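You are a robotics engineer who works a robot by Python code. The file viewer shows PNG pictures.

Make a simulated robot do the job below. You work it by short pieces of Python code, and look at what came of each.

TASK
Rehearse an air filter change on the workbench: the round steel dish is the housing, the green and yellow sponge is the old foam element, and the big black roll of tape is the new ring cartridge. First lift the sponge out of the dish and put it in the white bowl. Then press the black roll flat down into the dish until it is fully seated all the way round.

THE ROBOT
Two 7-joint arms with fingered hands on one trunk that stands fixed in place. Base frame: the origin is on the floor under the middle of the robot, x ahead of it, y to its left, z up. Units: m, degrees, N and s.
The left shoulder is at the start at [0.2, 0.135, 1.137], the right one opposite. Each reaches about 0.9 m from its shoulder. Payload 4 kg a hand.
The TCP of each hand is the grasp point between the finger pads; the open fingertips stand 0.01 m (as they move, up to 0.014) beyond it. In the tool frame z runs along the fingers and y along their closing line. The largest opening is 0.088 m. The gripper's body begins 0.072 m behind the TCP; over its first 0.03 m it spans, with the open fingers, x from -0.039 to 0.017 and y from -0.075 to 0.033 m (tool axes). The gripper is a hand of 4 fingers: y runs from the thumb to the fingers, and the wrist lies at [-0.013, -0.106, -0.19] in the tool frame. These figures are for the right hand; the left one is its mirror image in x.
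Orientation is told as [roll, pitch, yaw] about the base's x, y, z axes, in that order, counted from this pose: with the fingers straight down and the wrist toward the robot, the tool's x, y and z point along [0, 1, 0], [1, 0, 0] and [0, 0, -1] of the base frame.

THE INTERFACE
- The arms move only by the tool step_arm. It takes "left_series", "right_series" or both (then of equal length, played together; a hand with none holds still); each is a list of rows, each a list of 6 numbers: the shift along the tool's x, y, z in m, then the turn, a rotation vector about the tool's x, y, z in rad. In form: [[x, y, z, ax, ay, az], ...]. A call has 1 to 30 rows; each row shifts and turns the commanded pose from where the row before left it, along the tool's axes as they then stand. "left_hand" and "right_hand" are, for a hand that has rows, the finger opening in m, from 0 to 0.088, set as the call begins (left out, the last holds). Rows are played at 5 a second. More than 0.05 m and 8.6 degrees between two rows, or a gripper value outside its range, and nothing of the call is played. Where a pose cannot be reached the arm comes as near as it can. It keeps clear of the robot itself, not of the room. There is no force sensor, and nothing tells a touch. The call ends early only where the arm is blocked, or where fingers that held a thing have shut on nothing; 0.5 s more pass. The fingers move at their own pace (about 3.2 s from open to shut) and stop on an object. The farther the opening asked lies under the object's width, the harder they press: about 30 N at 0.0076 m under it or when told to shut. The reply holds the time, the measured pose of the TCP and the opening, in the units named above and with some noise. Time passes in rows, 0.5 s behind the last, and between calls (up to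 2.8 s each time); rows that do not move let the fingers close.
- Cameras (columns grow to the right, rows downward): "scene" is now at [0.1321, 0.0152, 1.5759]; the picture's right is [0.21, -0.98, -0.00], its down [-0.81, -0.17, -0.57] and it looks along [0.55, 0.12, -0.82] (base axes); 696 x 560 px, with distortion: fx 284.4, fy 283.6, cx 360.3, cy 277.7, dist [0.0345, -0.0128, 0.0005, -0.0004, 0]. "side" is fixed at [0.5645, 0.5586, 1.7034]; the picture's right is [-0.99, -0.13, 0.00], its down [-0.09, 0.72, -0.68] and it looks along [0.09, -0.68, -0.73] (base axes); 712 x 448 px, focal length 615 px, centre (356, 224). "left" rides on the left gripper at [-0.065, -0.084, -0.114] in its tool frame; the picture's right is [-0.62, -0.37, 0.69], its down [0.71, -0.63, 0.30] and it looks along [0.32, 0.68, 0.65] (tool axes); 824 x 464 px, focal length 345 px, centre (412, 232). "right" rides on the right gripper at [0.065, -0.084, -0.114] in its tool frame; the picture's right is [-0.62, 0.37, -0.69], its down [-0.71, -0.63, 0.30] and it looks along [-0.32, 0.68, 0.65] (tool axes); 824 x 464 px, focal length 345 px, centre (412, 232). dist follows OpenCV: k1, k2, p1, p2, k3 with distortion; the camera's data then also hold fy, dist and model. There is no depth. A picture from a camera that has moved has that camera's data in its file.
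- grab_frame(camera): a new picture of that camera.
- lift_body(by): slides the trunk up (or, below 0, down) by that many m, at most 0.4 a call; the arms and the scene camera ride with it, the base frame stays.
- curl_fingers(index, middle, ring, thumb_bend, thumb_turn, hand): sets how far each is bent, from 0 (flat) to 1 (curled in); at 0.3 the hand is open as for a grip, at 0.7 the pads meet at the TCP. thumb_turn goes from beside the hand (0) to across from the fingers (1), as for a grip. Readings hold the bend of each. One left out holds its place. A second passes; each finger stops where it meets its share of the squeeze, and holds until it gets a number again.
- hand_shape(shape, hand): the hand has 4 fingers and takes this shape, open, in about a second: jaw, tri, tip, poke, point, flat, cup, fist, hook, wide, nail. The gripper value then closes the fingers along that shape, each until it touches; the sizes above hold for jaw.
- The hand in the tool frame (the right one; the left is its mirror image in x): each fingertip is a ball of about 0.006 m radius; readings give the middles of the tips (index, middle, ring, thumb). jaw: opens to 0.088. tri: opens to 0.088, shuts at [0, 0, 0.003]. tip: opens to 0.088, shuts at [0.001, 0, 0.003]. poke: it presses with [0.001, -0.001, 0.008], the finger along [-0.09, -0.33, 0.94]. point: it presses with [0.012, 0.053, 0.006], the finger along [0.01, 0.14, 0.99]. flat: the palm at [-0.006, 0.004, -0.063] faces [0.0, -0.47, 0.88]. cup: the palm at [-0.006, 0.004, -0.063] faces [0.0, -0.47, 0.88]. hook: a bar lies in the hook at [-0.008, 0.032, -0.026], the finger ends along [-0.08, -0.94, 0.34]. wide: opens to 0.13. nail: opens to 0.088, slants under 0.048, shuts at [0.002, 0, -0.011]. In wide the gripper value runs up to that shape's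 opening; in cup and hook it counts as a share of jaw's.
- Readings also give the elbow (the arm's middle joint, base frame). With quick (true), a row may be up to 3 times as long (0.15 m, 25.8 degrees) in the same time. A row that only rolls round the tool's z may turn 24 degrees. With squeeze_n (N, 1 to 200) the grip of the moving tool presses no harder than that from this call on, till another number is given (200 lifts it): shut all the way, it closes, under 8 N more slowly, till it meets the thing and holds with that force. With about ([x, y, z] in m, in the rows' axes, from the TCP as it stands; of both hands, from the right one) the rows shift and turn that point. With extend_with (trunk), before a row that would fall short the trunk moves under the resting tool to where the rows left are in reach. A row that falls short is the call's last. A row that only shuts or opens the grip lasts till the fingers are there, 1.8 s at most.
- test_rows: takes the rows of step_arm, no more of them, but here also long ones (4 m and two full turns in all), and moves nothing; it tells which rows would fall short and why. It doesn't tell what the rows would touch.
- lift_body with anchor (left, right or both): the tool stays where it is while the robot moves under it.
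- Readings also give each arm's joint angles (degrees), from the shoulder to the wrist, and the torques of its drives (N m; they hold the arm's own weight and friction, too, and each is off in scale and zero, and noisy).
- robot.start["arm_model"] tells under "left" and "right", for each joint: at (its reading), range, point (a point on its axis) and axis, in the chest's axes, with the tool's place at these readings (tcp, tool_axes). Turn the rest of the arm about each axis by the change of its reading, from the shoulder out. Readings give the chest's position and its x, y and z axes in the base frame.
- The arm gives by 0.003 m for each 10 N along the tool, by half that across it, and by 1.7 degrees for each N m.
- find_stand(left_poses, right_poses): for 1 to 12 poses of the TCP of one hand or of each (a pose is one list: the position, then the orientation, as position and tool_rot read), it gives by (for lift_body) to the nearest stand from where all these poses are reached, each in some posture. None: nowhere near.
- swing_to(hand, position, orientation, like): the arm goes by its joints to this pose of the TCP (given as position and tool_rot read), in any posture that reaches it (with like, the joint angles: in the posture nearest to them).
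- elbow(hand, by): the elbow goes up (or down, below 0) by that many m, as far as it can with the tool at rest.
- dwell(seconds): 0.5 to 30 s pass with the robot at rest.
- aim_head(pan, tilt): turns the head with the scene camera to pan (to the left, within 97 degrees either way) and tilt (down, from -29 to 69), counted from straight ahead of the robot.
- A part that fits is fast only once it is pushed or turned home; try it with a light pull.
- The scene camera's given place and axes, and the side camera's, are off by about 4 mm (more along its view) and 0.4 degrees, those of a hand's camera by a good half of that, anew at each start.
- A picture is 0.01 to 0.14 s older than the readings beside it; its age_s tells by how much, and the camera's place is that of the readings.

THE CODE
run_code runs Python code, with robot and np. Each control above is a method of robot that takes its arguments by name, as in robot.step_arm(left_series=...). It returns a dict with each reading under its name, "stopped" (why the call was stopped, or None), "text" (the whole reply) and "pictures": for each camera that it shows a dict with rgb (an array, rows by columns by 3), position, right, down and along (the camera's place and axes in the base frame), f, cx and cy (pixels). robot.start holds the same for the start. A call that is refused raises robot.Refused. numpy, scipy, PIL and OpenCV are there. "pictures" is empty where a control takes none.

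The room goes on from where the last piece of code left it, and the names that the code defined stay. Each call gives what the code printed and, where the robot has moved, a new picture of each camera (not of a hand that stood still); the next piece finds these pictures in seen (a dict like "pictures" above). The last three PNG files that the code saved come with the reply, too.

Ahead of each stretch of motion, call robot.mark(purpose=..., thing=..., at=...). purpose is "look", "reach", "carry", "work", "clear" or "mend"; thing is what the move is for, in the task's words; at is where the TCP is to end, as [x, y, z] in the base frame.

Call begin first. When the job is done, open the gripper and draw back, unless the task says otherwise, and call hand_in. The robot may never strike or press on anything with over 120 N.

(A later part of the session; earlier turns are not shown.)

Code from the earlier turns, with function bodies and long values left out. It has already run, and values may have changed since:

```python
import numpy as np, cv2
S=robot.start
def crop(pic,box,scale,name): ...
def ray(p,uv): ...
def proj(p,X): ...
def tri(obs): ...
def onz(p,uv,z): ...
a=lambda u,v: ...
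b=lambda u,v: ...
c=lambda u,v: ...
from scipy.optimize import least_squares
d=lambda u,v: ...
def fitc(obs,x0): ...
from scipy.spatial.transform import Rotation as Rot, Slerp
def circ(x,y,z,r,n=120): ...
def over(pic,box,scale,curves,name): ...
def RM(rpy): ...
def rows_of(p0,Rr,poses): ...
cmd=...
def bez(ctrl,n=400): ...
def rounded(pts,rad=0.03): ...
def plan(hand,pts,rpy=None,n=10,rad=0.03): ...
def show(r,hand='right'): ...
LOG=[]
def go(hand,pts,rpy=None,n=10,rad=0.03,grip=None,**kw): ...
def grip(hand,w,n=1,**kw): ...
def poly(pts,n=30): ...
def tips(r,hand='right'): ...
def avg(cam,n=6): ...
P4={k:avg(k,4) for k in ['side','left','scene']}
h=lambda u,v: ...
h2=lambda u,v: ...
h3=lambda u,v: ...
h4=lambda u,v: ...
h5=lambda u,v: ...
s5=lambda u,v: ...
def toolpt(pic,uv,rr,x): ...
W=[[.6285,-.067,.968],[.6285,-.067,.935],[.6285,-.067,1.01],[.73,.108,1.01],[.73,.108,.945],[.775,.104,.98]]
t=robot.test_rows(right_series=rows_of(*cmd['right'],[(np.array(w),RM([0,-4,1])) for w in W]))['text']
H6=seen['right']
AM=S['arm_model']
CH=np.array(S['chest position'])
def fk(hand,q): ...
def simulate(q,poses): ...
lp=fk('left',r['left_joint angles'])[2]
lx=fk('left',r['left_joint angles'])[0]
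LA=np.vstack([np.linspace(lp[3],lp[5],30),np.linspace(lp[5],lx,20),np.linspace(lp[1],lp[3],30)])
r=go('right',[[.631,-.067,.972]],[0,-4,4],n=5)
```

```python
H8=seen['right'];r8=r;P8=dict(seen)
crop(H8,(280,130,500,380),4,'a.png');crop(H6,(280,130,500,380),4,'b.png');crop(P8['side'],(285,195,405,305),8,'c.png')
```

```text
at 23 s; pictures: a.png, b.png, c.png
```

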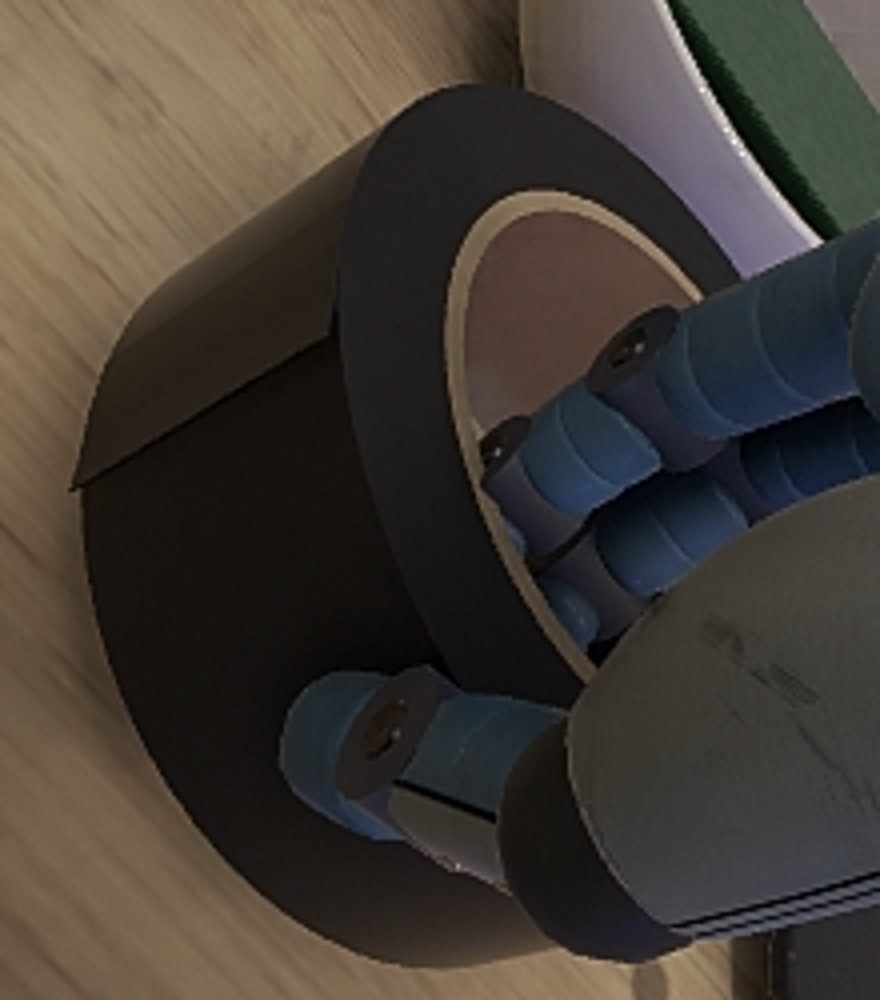

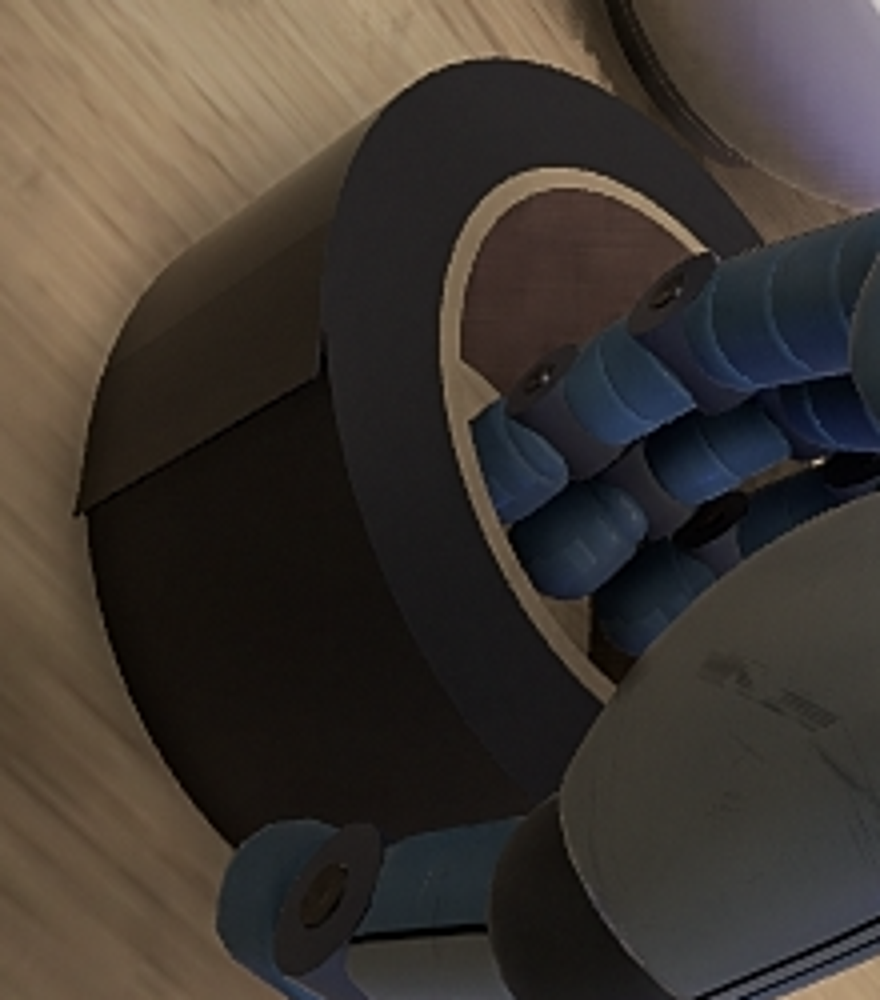

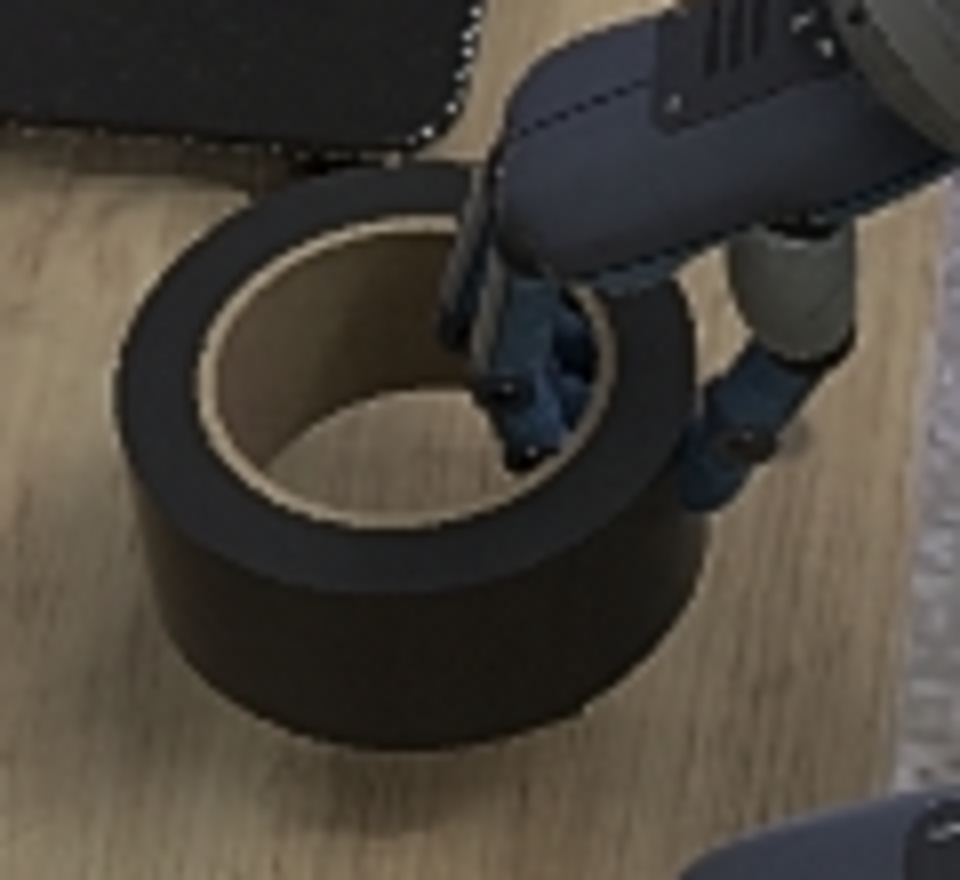

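```python
RO,RC,RI,HH=.0567,.0410,.038,.048
def fitroll(obs,x0):
    # obs: (kind,(pic,uv)); x: top centre, slopes of the normal
    def f(x):
        n=np.array([x[3],x[4],1]);n/=np.linalg.norm(n);res=[]
        for k,(p,uv) in obs:
            c_=x[:3]-(HH*n if k in 'bu' else 0);rad={'o':RO,'c':RC,'i':RI,'b':RO,'u':RI}[k]
            o,dd=ray(p,uv);X=o+dd*((c_-o)@n)/(dd@n);res.append(np.linalg.norm(X-c_)-rad)
        return res
    s=least_squares(f,x0);print('top centre',s.x[:3].round(4),'lean x,y deg',np.degrees(np.arctan(s.x[3:])).round(1),'res',np.abs(s.fun).max().round(4),s.fun.std().round(4));return s.x
def mk(p,x0,y0,s): return lambda u,v:(p,(x0+u/s-.5,y0+v/s-.5))
def ob(f,**kw): return [(k,f(*uv)) for k,L in kw.items() for uv in L]
o6=ob(mk(H6,280,130,4),o=[(500,58),(400,95),(620,105),(720,195),(326,270),(360,520),(450,705)],c=[(560,167),(440,320),(480,510),(560,660),(670,215),(475,210)],i=[(565,188),(460,320),(660,228)],b=[(92,560),(130,700),(215,832),(100,380)])
x6=fitroll(o6,[.674,-.074,.947,0,0])
o8=ob(mk(H8,280,130,4),o=[(480,84),(400,112),(600,130),(700,228),(340,260),(365,480),(430,650)],c=[(540,190),(444,330),(480,505),(560,650),(660,250),(470,232)],i=[(550,211),(465,330),(650,262)],b=[(85,560),(130,715),(250,885),(440,968),(100,380)])
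x8=fitroll(o8,[.674,-.074,.98,0,0])
s8=ob(mk(P8['side'],285,195,8),o=[(113,390),(200,235),(400,592),(200,535),(600,530),(697,350)],c=[(196,385),(410,213),(390,532),(615,370),(260,270)],i=[(217,385),(410,231),(390,515)],b=[(420,752),(220,680),(620,685)],u=[(430,388),(310,425)])
x8s=fitroll(o8+s8,[.674,-.074,.98,0,0])
s0=ob(a,o=[(572,265),(857,255),(720,155),(710,373)],c=[(612,262),(816,258),(715,183),(712,341)],i=[(621,262),(808,258),(715,189),(712,334)],b=[(710,445),(610,405),(820,400)],u=[(715,263)])
x6s=fitroll(o6+s0,[.674,-.074,.947,0,0])
```

```text
top centre [ 0.6716 -0.0759  0.9473] lean x,y deg [ 0.4 -0.2] res 0.0012 0.0005
top centre [ 0.6761 -0.0756  0.9805] lean x,y deg [ 4.1 -1. ] res 0.0013 0.0006
top centre [ 0.6771 -0.0748  0.9797] lean x,y deg [ 4.1 -0.3] res 0.002 0.001
top centre [ 0.6738 -0.0756  0.9455] lean x,y deg [ 0.1 -0. ] res 0.0018 0.0008
at 23 s; pictures: none, as the robot has not moved
```

```python
R8=RM(r8['right_tool_rot']);ct=R8.T@(np.array([.6768,-.075,.980])-r8['right_position']);print(ct)
Rg=RM([0,-8,25]);tg=np.array([.7755,.1,.996])-Rg@ct-[0,0,.002];print(tg)
r=go('right',[[.634,-.06,1.005],[tg[0],tg[1],1.005],tg],[0,-8,25],n=14,rad=0.03)
```

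```text
[-0.01214642  0.04510439 -0.0032045 ]
[0.73029027 0.09232045 0.98454937]
t 26.5 stopped None
  position [0.7302, 0.0927, 0.9854]
  tool_rot [0.1, -8.1, 25.0]
  opening 0.0108
  bend [0.67, 0.66, 0.64, 0.62, 1.0]
  fingertips [[0.0013, 0.0106, 0.0027], [-0.0086, 0.0101, 0.0025], [-0.0226, 0.0119, 0.0001], [-0.0017, -0.0132, 0.0013]]
  joint angles [-50.6, 42.3, -38.8, 111.7, -53.7, -26.0, 65.7]
  joint torques [0.71, -15.96, -3.77, -6.91, 0.25, -0.3, 0.04]
  elbow [0.382, 0.0547, 1.3853]
  chest [0.2012, -0.0003, 1.1362]
at 27 s; pictures: scene, right, side
```

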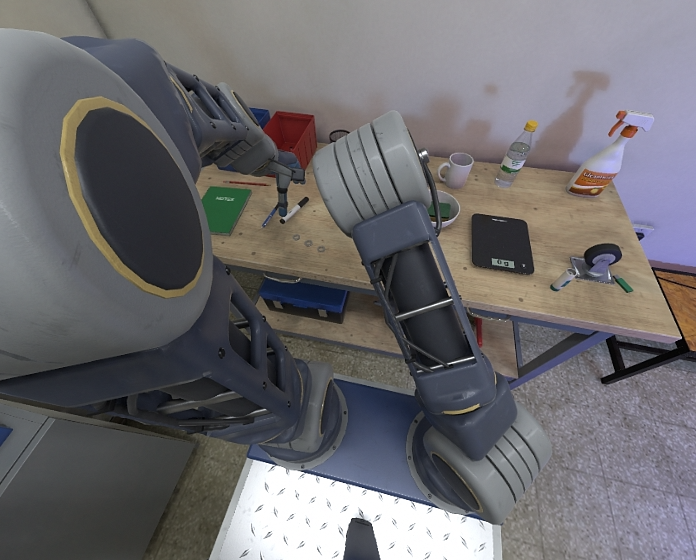

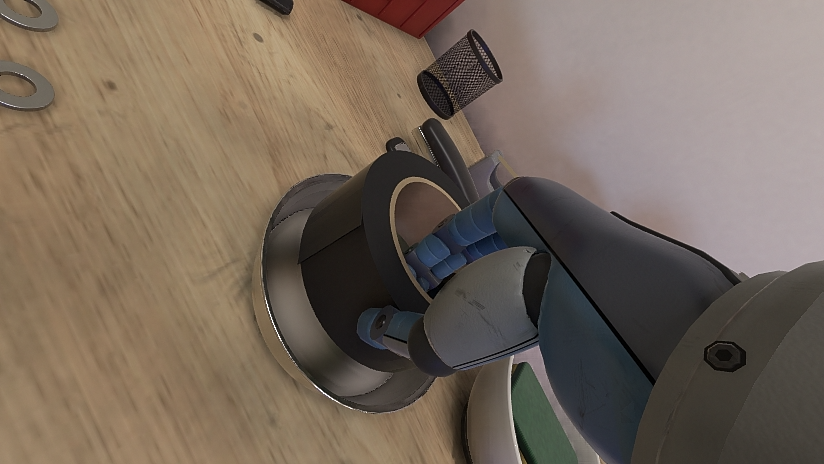

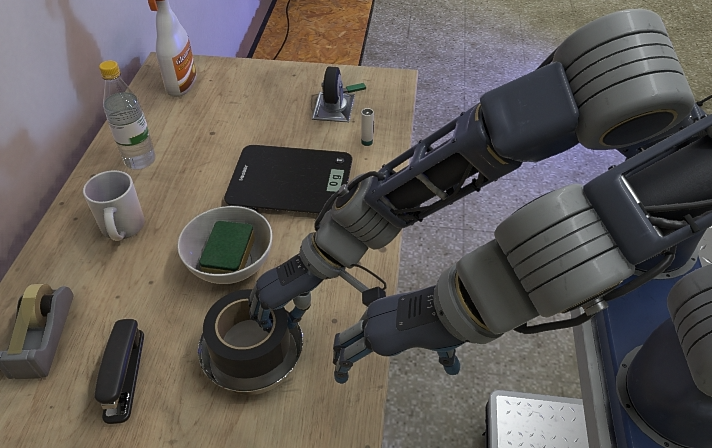

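```python
H9=seen['right'];r9=r;P9=dict(seen)
P9['left']=robot.grab_frame(camera='left')['pictures']['left']
c9=np.array(r['right_position'])+RM(r['right_tool_rot'])@ct;print(c9)
cv_=[circ(*c9,RO),circ(*c9,RI),circ(c9[0],c9[1],c9[2]-HH,RO),circ(.7748,.0999,.9391,.0754)]
over(H9,(240,130,500,420),4,cv_,'a.png');over(P9['side'],(190,275,320,400),8,cv_,'b.png');over(P9['left'],(490,0,700,200),5,cv_,'c.png')
```

```text
[0.77539979 0.10036876 0.9949068 ]
at 27 s; pictures: a.png, b.png, c.png
```

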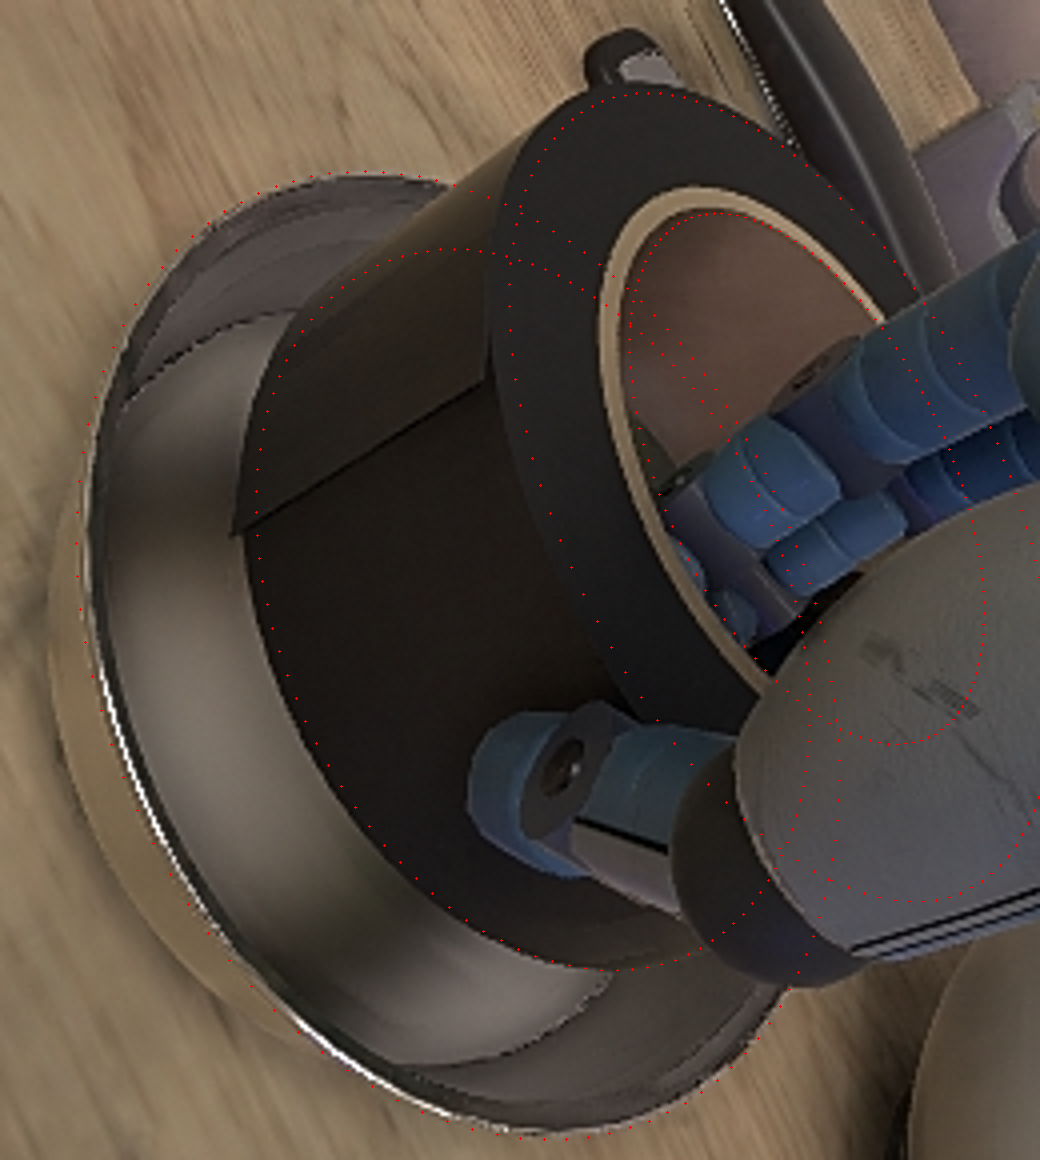

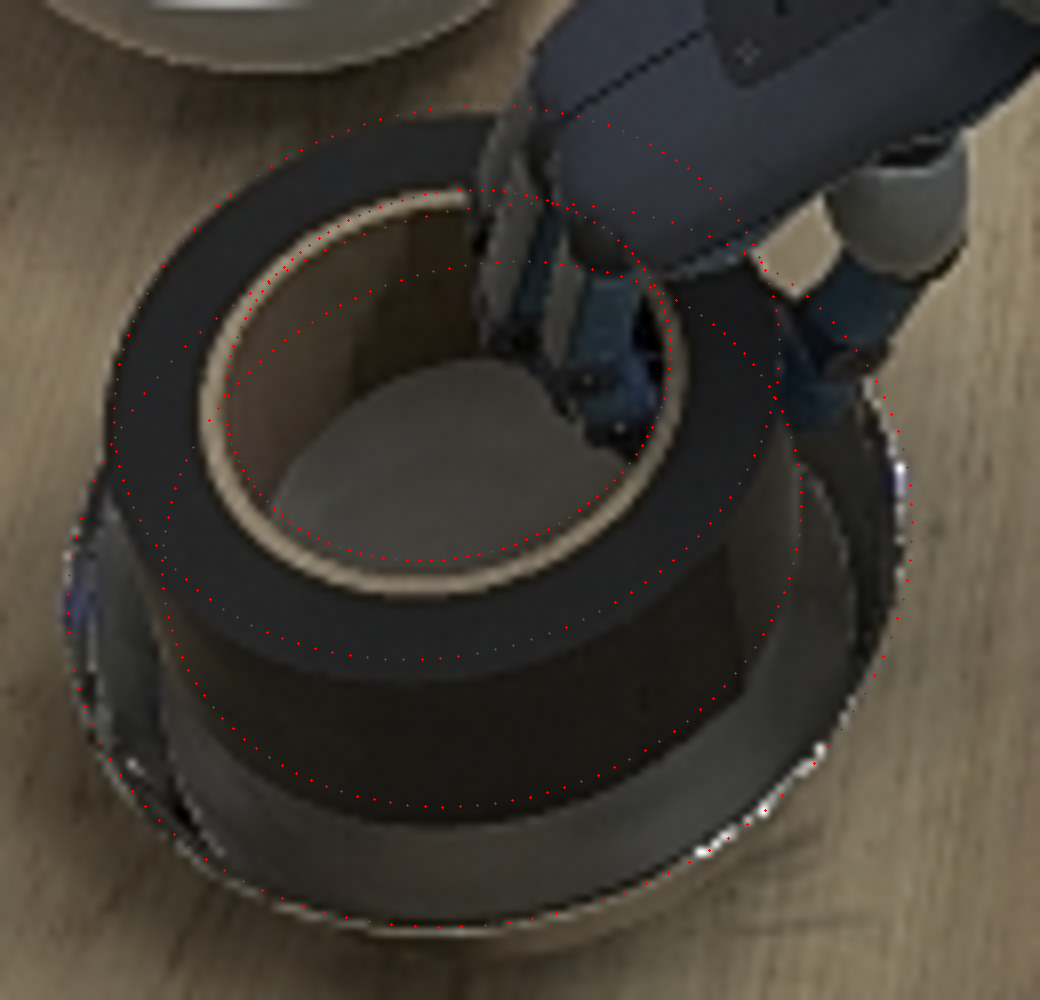

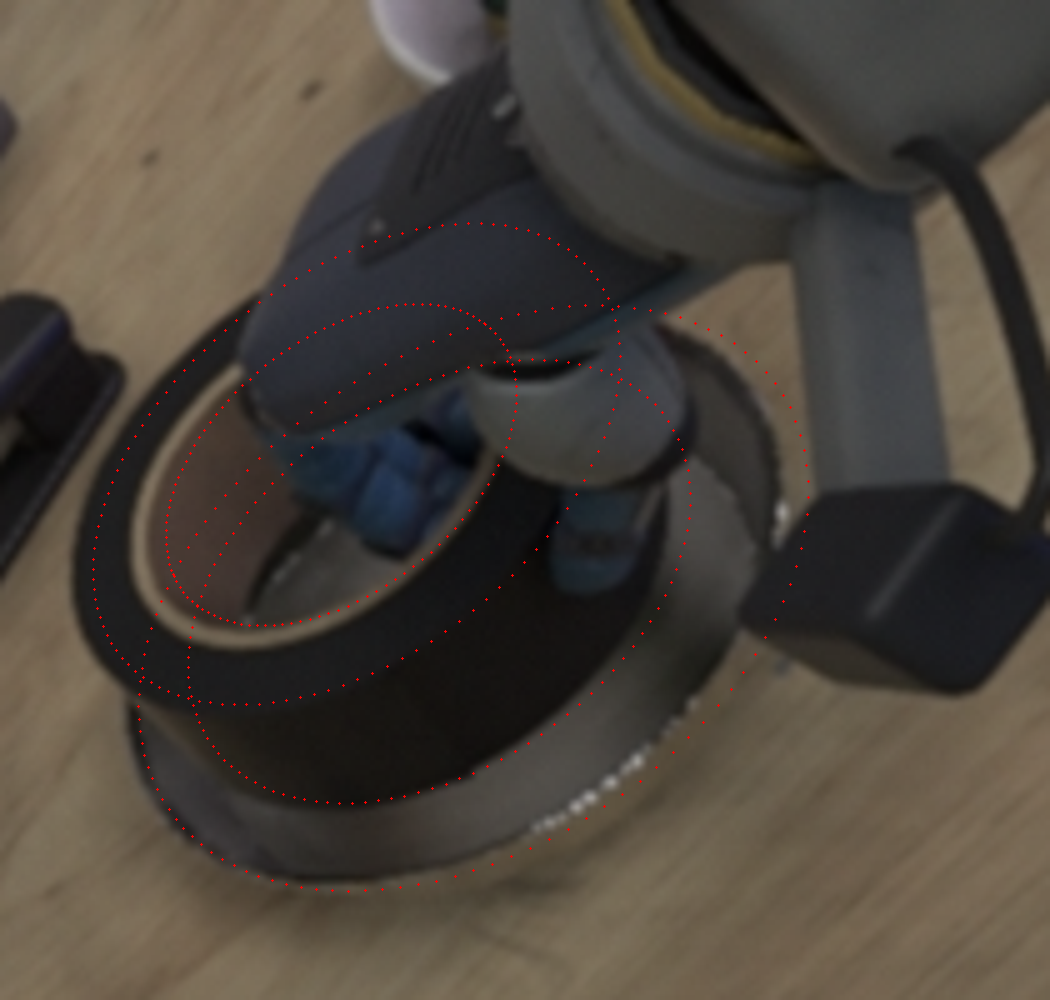

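```python
p=cmd['right'][0]+[0.0005,-0.001,-0.0375]
robot.mark(purpose='carry',thing='big black roll of tape',at=[float(x) for x in p])
r=go('right',[p],n=7);print(tips(r))
```

```text
t 28.4 stopped None
  position [0.7312, 0.092, 0.9517]
  tool_rot [-0.1, -8.2, 24.8]
  opening 0.0103
  bend [0.67, 0.67, 0.62, 0.62, 1.0]
  fingertips [[0.0081, 0.0101, 0.0025], [-0.0077, 0.0107, 0.0029], [-0.0235, 0.0152, -0.0004], [-0.0025, -0.0146, 0.0022]]
  joint angles [-50.9, 47.7, -39.5, 111.6, -46.6, -29.8, 61.4]
  joint torques [-1.24, -14.16, -2.21, -4.3, -0.06, -0.3, 0.05]
  elbow [0.3978, 0.0703, 1.3592]
  chest [0.2011, -0.0004, 1.1363]
[[0.73720461 0.10369259 0.95065212]
 [0.74441955 0.08962047 0.95036908]
 [0.75465686 0.076952   0.95430447]
 [0.71941647 0.08379704 0.94744443]]
at 28 s; pictures: scene, right, side
```

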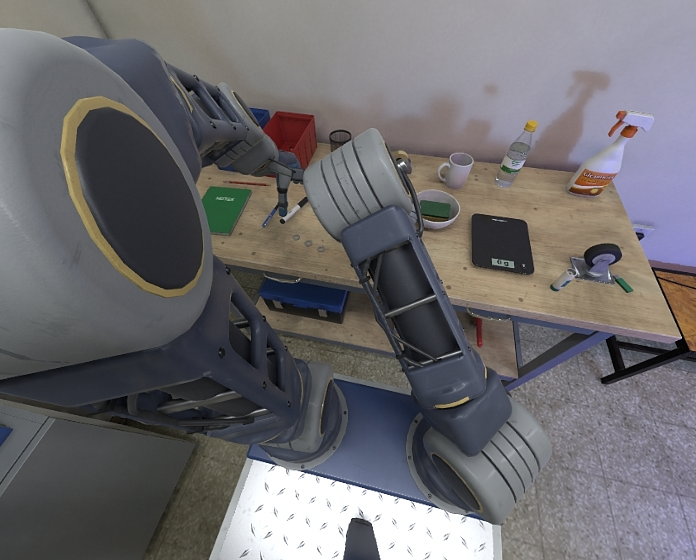

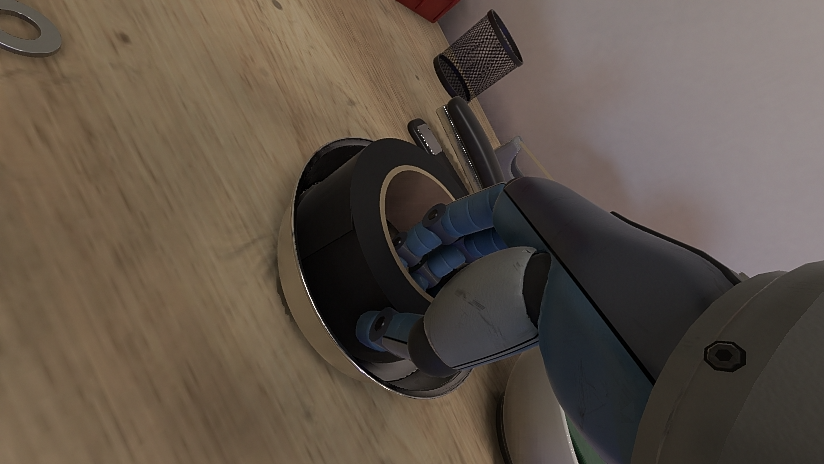

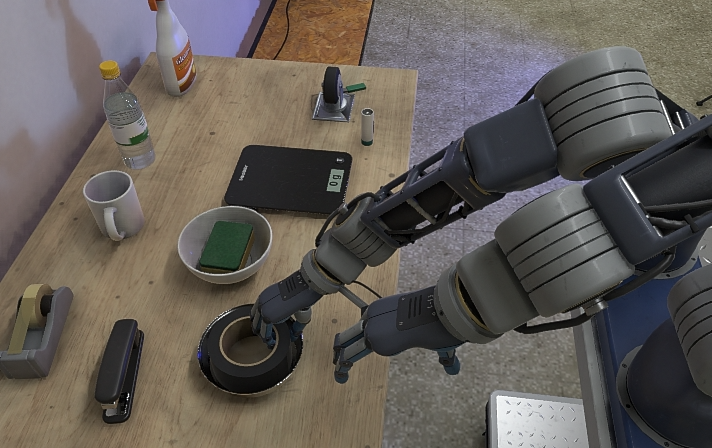

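```python
H10=seen['right'];r10=r;P10=dict(seen)
P10['left']=robot.grab_frame(camera='left')['pictures']['left']
def bright(p,g=0.6):
    q=dict(p);q['rgb']=(255*(p['rgb']/255.)**g).astype(np.uint8);return q
cv_=[circ(.7755,.1,.958,RO),circ(.7755,.1,.958,RI),circ(.7748,.0999,.9391,.0754)]
over(bright(H10),(260,120,520,410),4,cv_,'a.png');over(bright(P10['side']),(190,275,320,400),8,cv_,'b.png');over(bright(P10['left']),(490,0,700,200),5,cv_,'c.png')
```

```text
at 28 s; pictures: a.png, b.png, c.png
```

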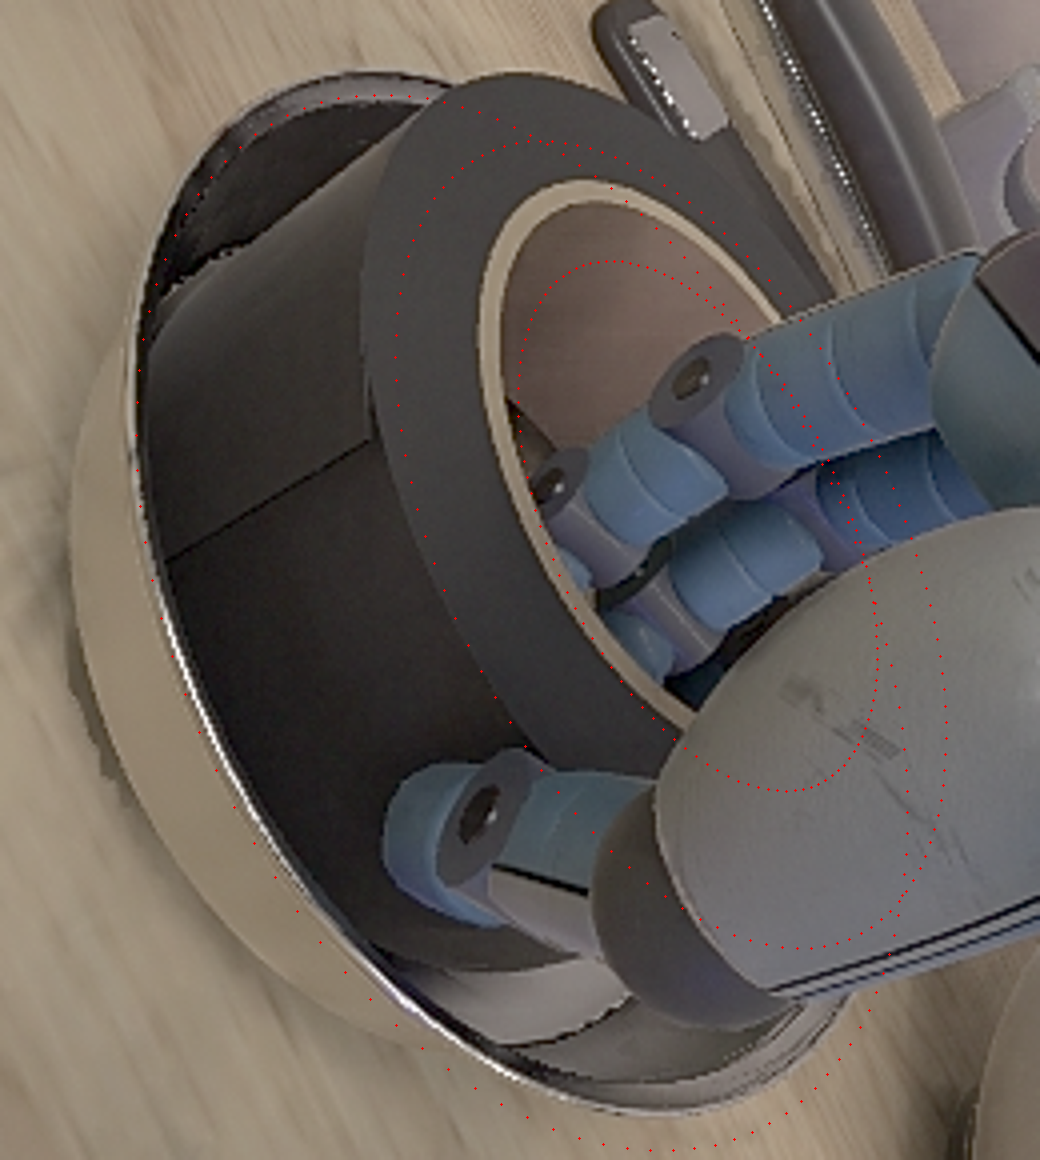

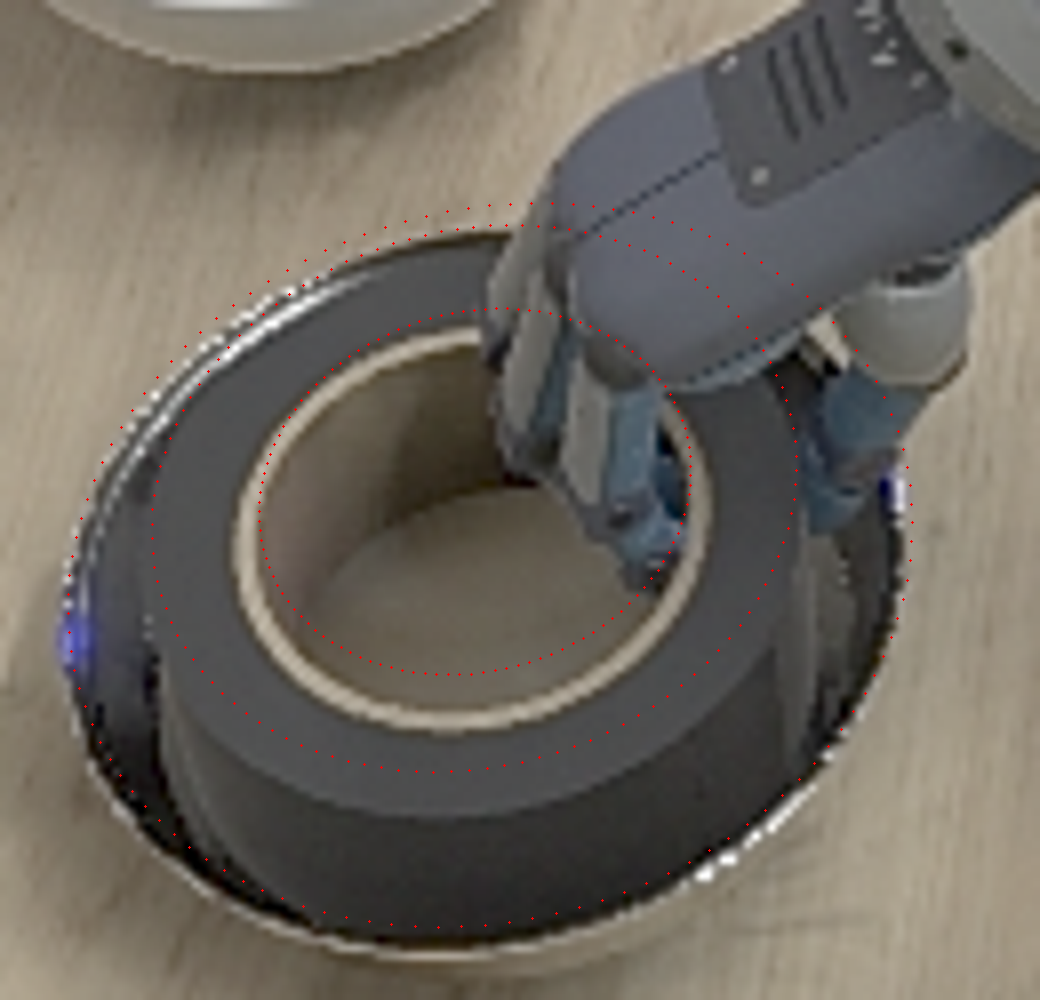

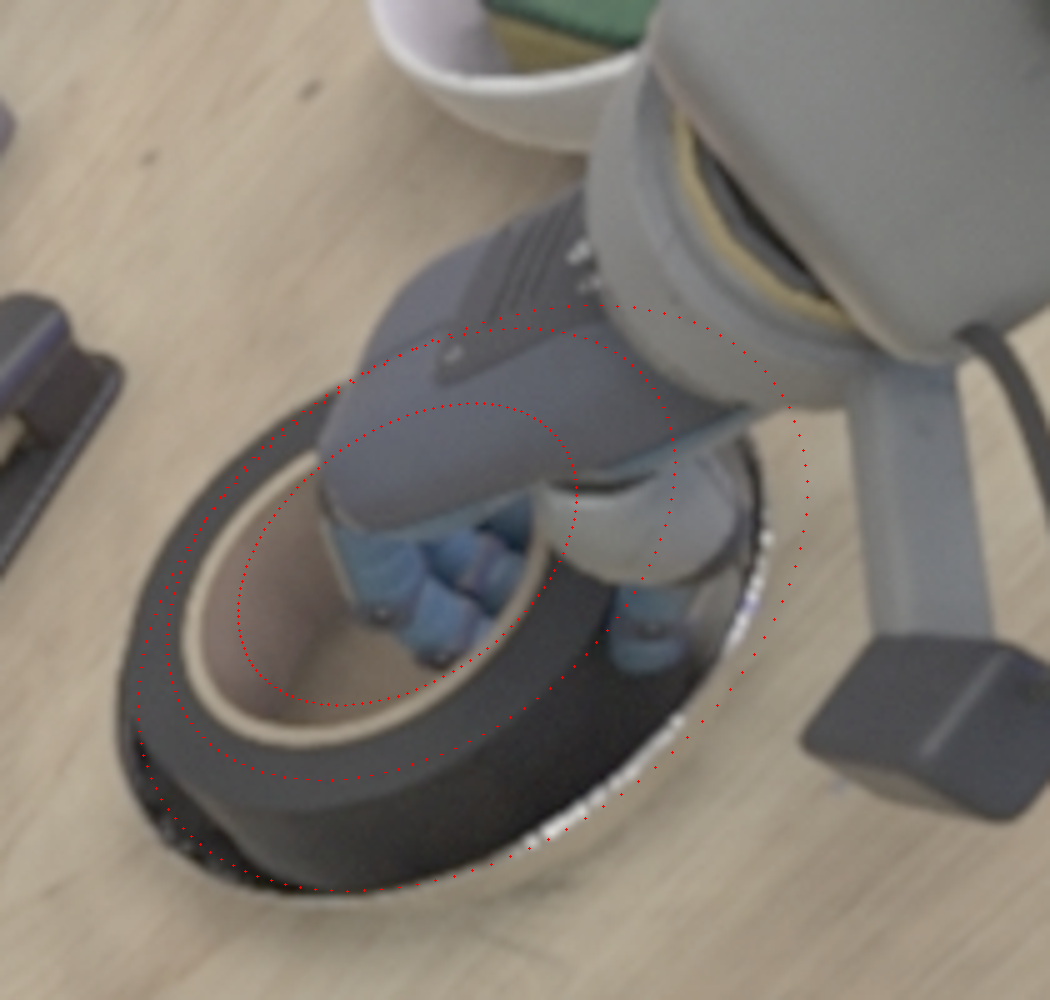

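```python
f10=mk(H10,260,120,4);g10=mk(P10['side'],190,275,8);l10=mk(P10['left'],490,0,5)
o10=ob(f10,o=[(520,72),(420,110),(620,103),(760,205),(361,300),(405,520),(500,715)],c=[(590,179),(477,330),(520,520),(620,675),(700,228),(510,218)],i=[(598,202),(501,330),(700,249)])
s10=ob(g10,o=[(440,818),(250,760),(650,762),(146,540)],c=[(233,550),(460,327),(450,731),(712,510),(300,395),(640,660)],i=[(256,550),(460,347),(450,711)],u=[(500,487),(380,537)])
x10=fitroll(o10,[.775,.107,.958,0,0]);x10=fitroll(o10+s10,[.775,.107,.958,0,0])
print('rim',fitc([f10(370,70),f10(124,400),f10(200,160),f10(200,735),f10(400,995),f10(660,1115),f10(800,1060),g10(65,630),g10(450,960),g10(905,540),g10(480,230),g10(200,368),g10(180,870),g10(770,830)],[.775,.105,.94,.075]))
```

```text
top centre [0.7628 0.1045 0.9694] lean x,y deg [-0.8  1.9] res 0.0016 0.0006
top centre [0.7735 0.1087 0.9609] lean x,y deg [-2.  -0.6] res 0.0024 0.0011
rim (array([0.7745, 0.1047, 0.9384, 0.0748]), np.float64(0.0021), np.float64(0.001))
at 28 s; pictures: none, as the robot has not moved
```

```python
robot.mark(purpose='clear',thing='big black roll of tape',at=[.731,.092,.95])
r=grip('right',0.027)
Rp=RM([0,0,25]);pp=np.array([.775,.1075,.978])+Rp@[.002,0,0]
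robot.mark(purpose='reach',thing='big black roll of tape',at=[float(x) for x in pp])
p0=cmd['right'][0]
r=go('right',[[p0[0]+.002,p0[1]+.001,.980],pp],[0,0,25],n=9,rad=0.012,grip=0.083);print(tips(r))
```

```text
t 29.8 stopped None
  position [0.7303, 0.0923, 0.9498]
  tool_rot [-0.1, -8.2, 24.9]
  opening 0.0285
  bend [0.58, 0.58, 0.58, 0.57, 1.0]
  fingertips [[0.0051, 0.0205, 0.0025], [-0.0085, 0.0185, 0.0036], [-0.0228, 0.0203, -0.0003], [-0.0001, -0.02, 0.0022]]
  joint angles [-51.0, 48.0, -39.4, 111.6, -46.2, -30.0, 61.2]
  joint torques [0.37, -14.67, -3.38, -4.91, 0.08, -0.22, 0.06]
  elbow [0.3976, 0.0746, 1.3566]
  chest [0.2011, -0.0003, 1.1362]
t 31.9 stopped None
  position [0.7727, 0.111, 0.9811]
  tool_rot [0.0, -0.3, 24.9]
  opening 0.0823
  bend [0.33, 0.32, 0.32, 0.11, 0.98]
  fingertips [[0.0057, 0.0473, 0.0035], [-0.0086, 0.0484, 0.0032], [-0.0241, 0.0477, 0.0006], [-0.0006, -0.0478, 0.0018]]
  joint angles [-41.5, 46.2, -29.7, 94.4, -100.3, -19.9, 110.3]
  joint torques [-0.09, -16.19, -3.17, -6.83, 0.12, 0.04, 0.01]
  elbow [0.4243, 0.0377, 1.3647]
  chest [0.2012, -0.0004, 1.1367]
[[0.81321931 0.13609259 0.97784771]
 [0.82023643 0.12358433 0.97815346]
 [0.82611522 0.10922469 0.98074976]
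 [0.72960506 0.09033451 0.97904975]]
at 32 s; pictures: scene, right, side
```

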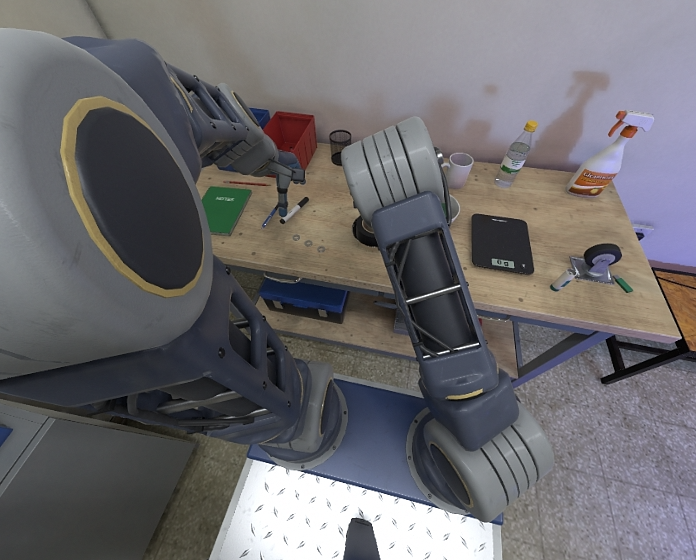

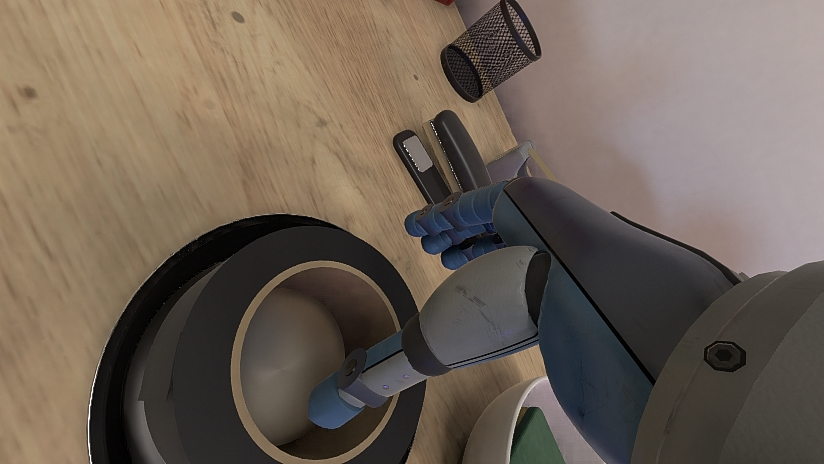

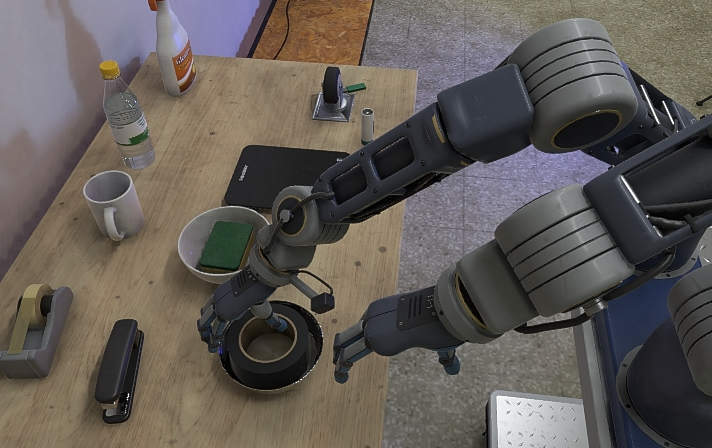

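```python
H11=seen['right'];r11=r;P11=dict(seen)
P11['left']=robot.grab_frame(camera='left')['pictures']['left']
crop(bright(H11),(80,194,440,464),3,'a.png');crop(bright(P11['side']),(205,280,335,405),8,'b.png');crop(bright(P11['left']),(490,20,700,220),5,'c.png')
```

```text
at 32 s; pictures: a.png, b.png, c.png
```

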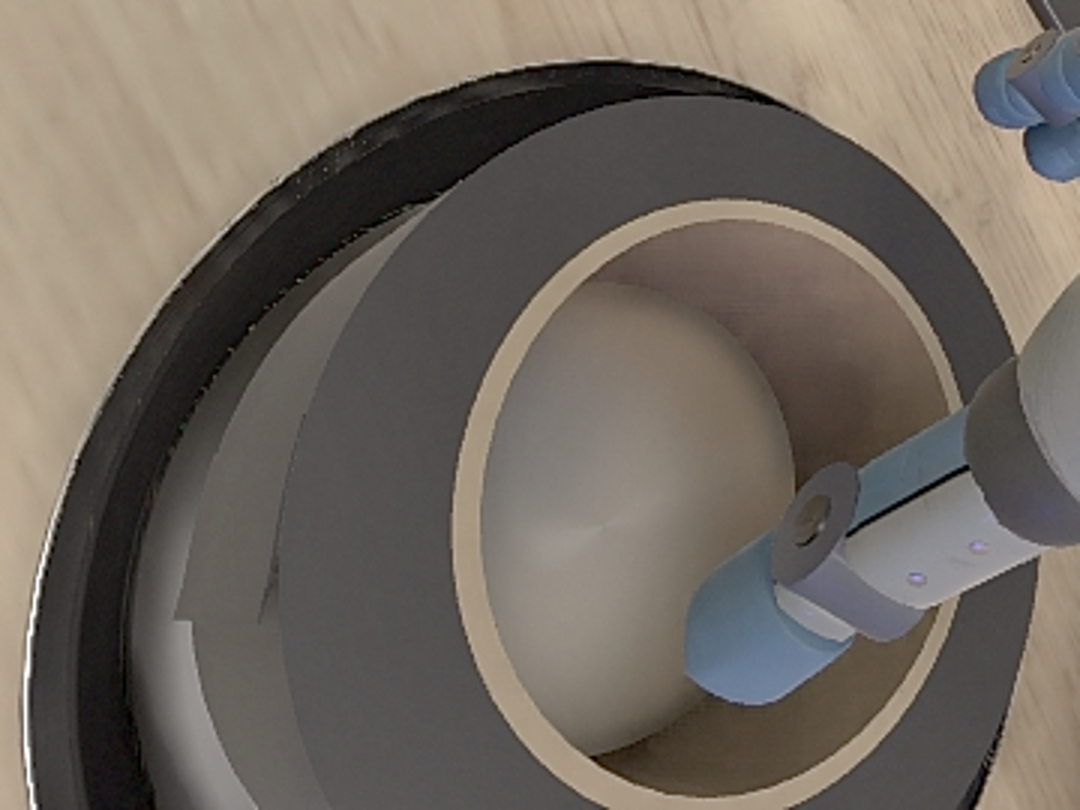

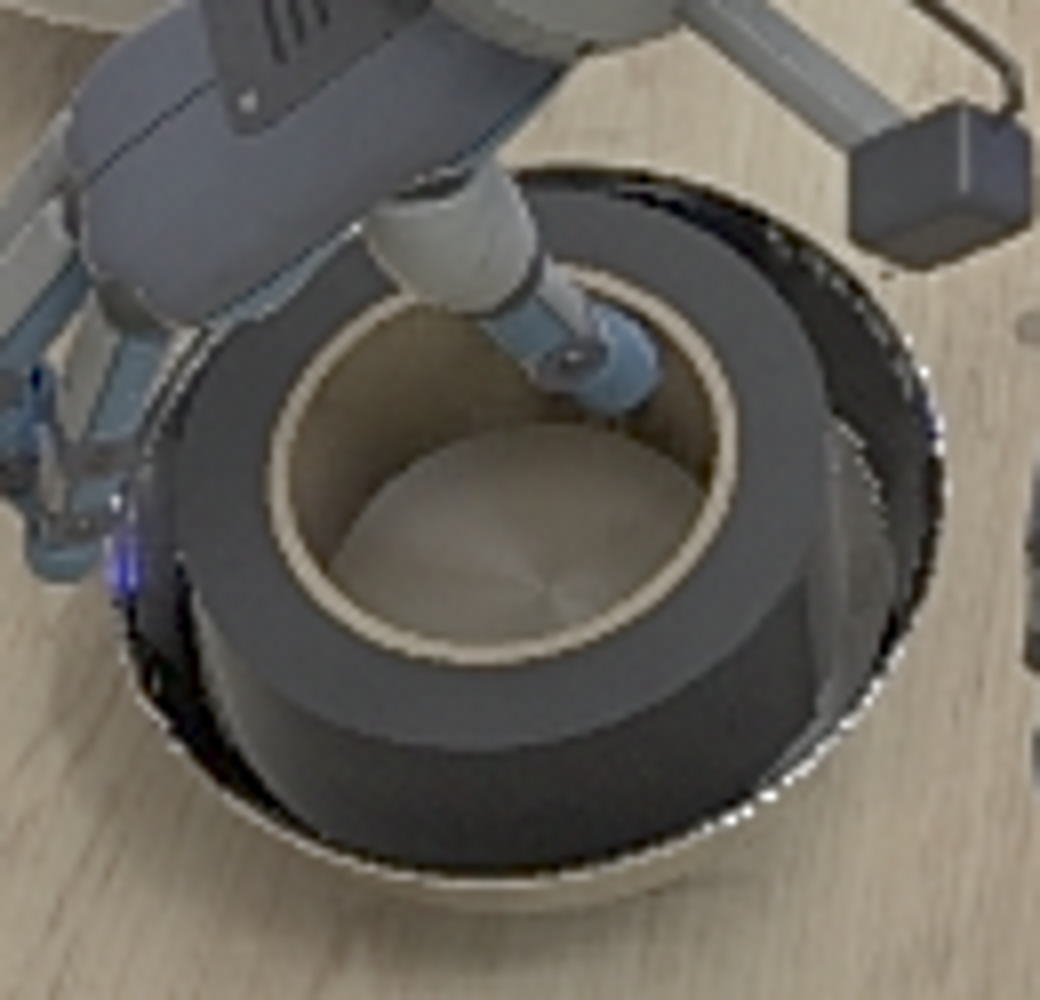

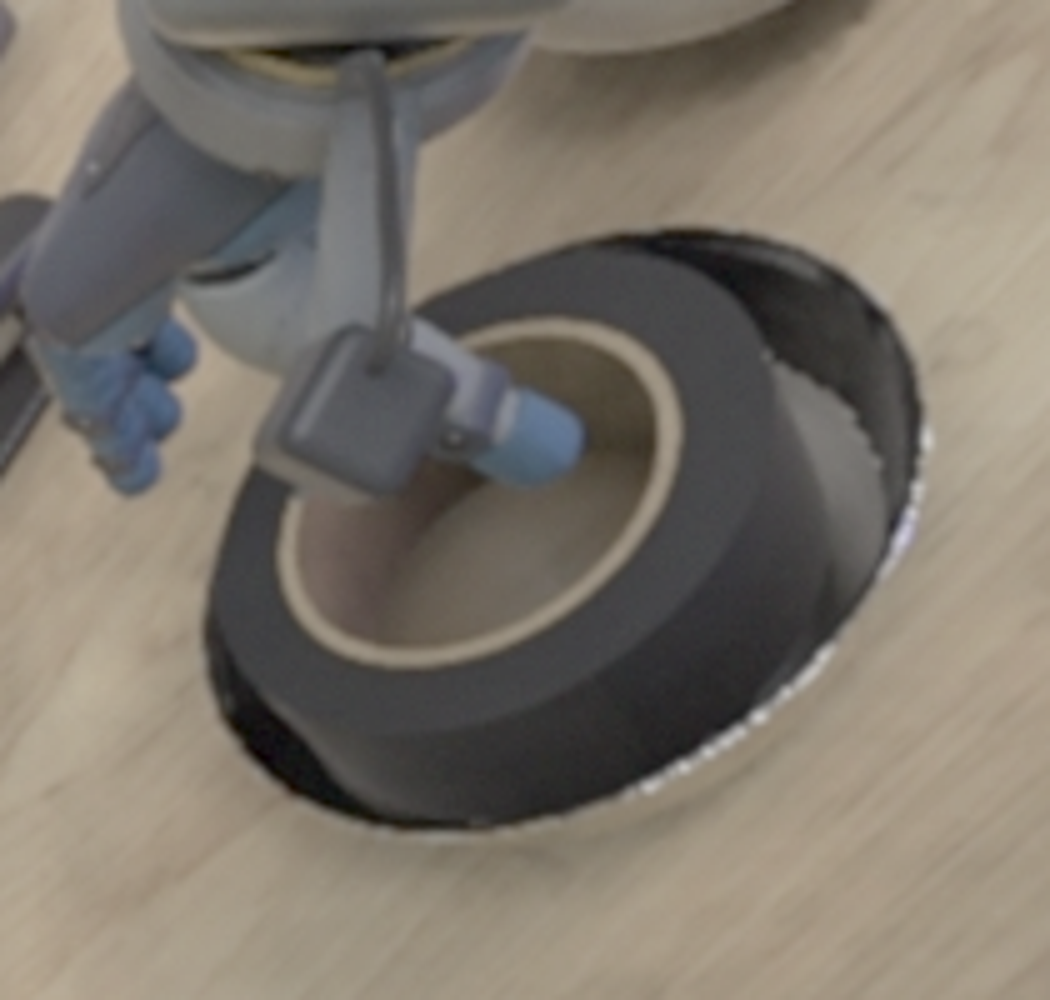

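```python
f11=mk(H11,80,194,3);g11=mk(P11['side'],205,280,8);l11=mk(P11['left'],490,20,5)
o11=ob(f11,o=[(700,96),(520,142),(380,272),(279,580),(320,790),(900,182),(990,300),(1034,600)],c=[(725,198),(451,540),(530,305),(900,278),(510,735),(910,720)],i=[(725,220),(481,540),(720,797),(560,305),(900,308),(560,728)],u=[(610,281),(770,380),(795,480),(620,750)])
s11=ob(g11,o=[(480,750),(173,500),(560,186),(832,440),(280,690),(700,682)],c=[(267,480),(490,666),(738,440),(340,335),(660,595)],i=[(289,480),(490,647),(719,440)],u=[(550,421),(400,468),(680,462)])
q11=ob(l11,c=[(560,316),(683,430),(410,668),(276,550),(600,575)],i=[(555,335),(658,430),(410,650),(297,550)],o=[(610,247),(776,400),(390,738)])
x=fitroll(o11,[.75,.1,.958,0,0]);x11=fitroll(o11+s11,[.75,.1,.958,0,0]);x=fitroll(o11+s11+q11,[.75,.1,.958,0,0])
print('rim',fitc([f11(600,58),f11(350,130),f11(170,290),f11(60,490),f11(22,710),f11(1000,760),g11(110,560),g11(500,888),g11(946,480),g11(570,163),g11(800,228),g11(200,775),g11(800,778)],[.75,.1,.94,.075]))
print('dish floor centre',tri([f11(605,525),g11(545,590)]),'was',onz(P4['side'],(190+318/5-.5,220+675/5-.5),.910),'now',onz(*g11(545,590),.910))
print('tab now',onz(*f11(259,622),.959)-x11[:3],'before',onz(*f10(370,438),.959)-[.775,.108,.959])
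```

```text
top centre [0.7468 0.0966 0.9609] lean x,y deg [ 0.4 -0. ] res 0.001 0.0005
top centre [0.7486 0.0976 0.9571] lean x,y deg [-0.9  1.6] res 0.0033 0.001
top centre [0.7486 0.099  0.9598] lean x,y deg [0.8 2. ] res 0.0059 0.0017
rim (array([0.7479, 0.0932, 0.9353, 0.0761]), np.float64(0.0028), np.float64(0.001))
dish floor centre (array([0.7489, 0.0916, 0.9018]), [np.float64(0.0002), np.float64(0.0002)]) was [0.77486951 0.10218913 0.91      ] now [0.74678568 0.09652017 0.91      ]
tab now [-0.0576652   0.01630774  0.00188002] before [-0.05658276  0.01662799  0.        ]
at 32 s; pictures: none, as the robot has not moved
```

```python
robot.mark(purpose='reach',thing='big black roll of tape',at=[.748,.0985,.967])
r=go('right',[[.748,.0985,.977],[.748,.0985,.967]],n=6,rad=0.008);ra=r
robot.mark(purpose='work',thing='big black roll of tape',at=[.748,.0985,.965])
rows=rows_of(*cmd['right'],plan('right',[[.748,.0985,.957]],n=5))+[[0]*6]*3
r=robot.step_arm(right_series=rows);LOG.append(r);show(r);print(tips(r))
cmd['right']=(np.array([.748,.0985,.957]),cmd['right'][1])
def force(ra,rb):
    x,Q,pts,axs=fk('right',rb['right_joint angles']);J=np.cross(axs,x-pts)
    return -np.linalg.lstsq(J,np.array(rb['right_joint torques'])-ra['right_joint torques'],rcond=None)[0]
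print('force on hand',force(ra,r))
```

```text
t 33.5 stopped None
  position [0.7485, 0.101, 0.9714]
  tool_rot [0.1, -0.4, 24.9]
  opening 0.0822
  bend [0.33, 0.32, 0.32, 0.11, 0.98]
  fingertips [[0.0057, 0.0473, 0.0035], [-0.0101, 0.0468, 0.0026], [-0.0241, 0.0477, 0.0006], [-0.0006, -0.0478, 0.0018]]
  joint angles [-38.0, 42.5, -22.9, 101.3, -89.1, -14.7, 95.1]
  joint torques [0.56, -14.46, -2.38, -6.2, 0.11, -0.02, -0.01]
  elbow [0.4192, 0.0217, 1.3817]
  chest [0.2011, -0.0004, 1.1367]
t 35.5 stopped None
  position [0.7494, 0.1026, 0.9692]
  tool_rot [0.0, -1.5, 24.9]
  opening 0.0799
  bend [0.33, 0.32, 0.32, 0.33, 0.98]
  fingertips [[0.0057, 0.0473, 0.0035], [-0.0091, 0.048, 0.0031], [-0.0241, 0.0477, 0.0006], [-0.0006, -0.0478, 0.0018]]
  joint angles [-37.7, 42.7, -22.4, 101.7, -81.9, -14.4, 87.9]
  joint torques [1.09, -4.96, -1.13, 1.57, -0.32, 0.39, -0.06]
  elbow [0.4214, 0.0151, 1.3794]
  chest [0.2015, 0.0006, 1.1363]
[[0.78997168 0.1277169  0.96693937]
 [0.79682822 0.11458286 0.96735756]
 [0.80281238 0.10082338 0.96984885]
 [0.70635351 0.081957   0.96614936]]
force on hand [ 6.39475316  3.65623276 14.34594894]
at 35 s; pictures: scene, right, side
```

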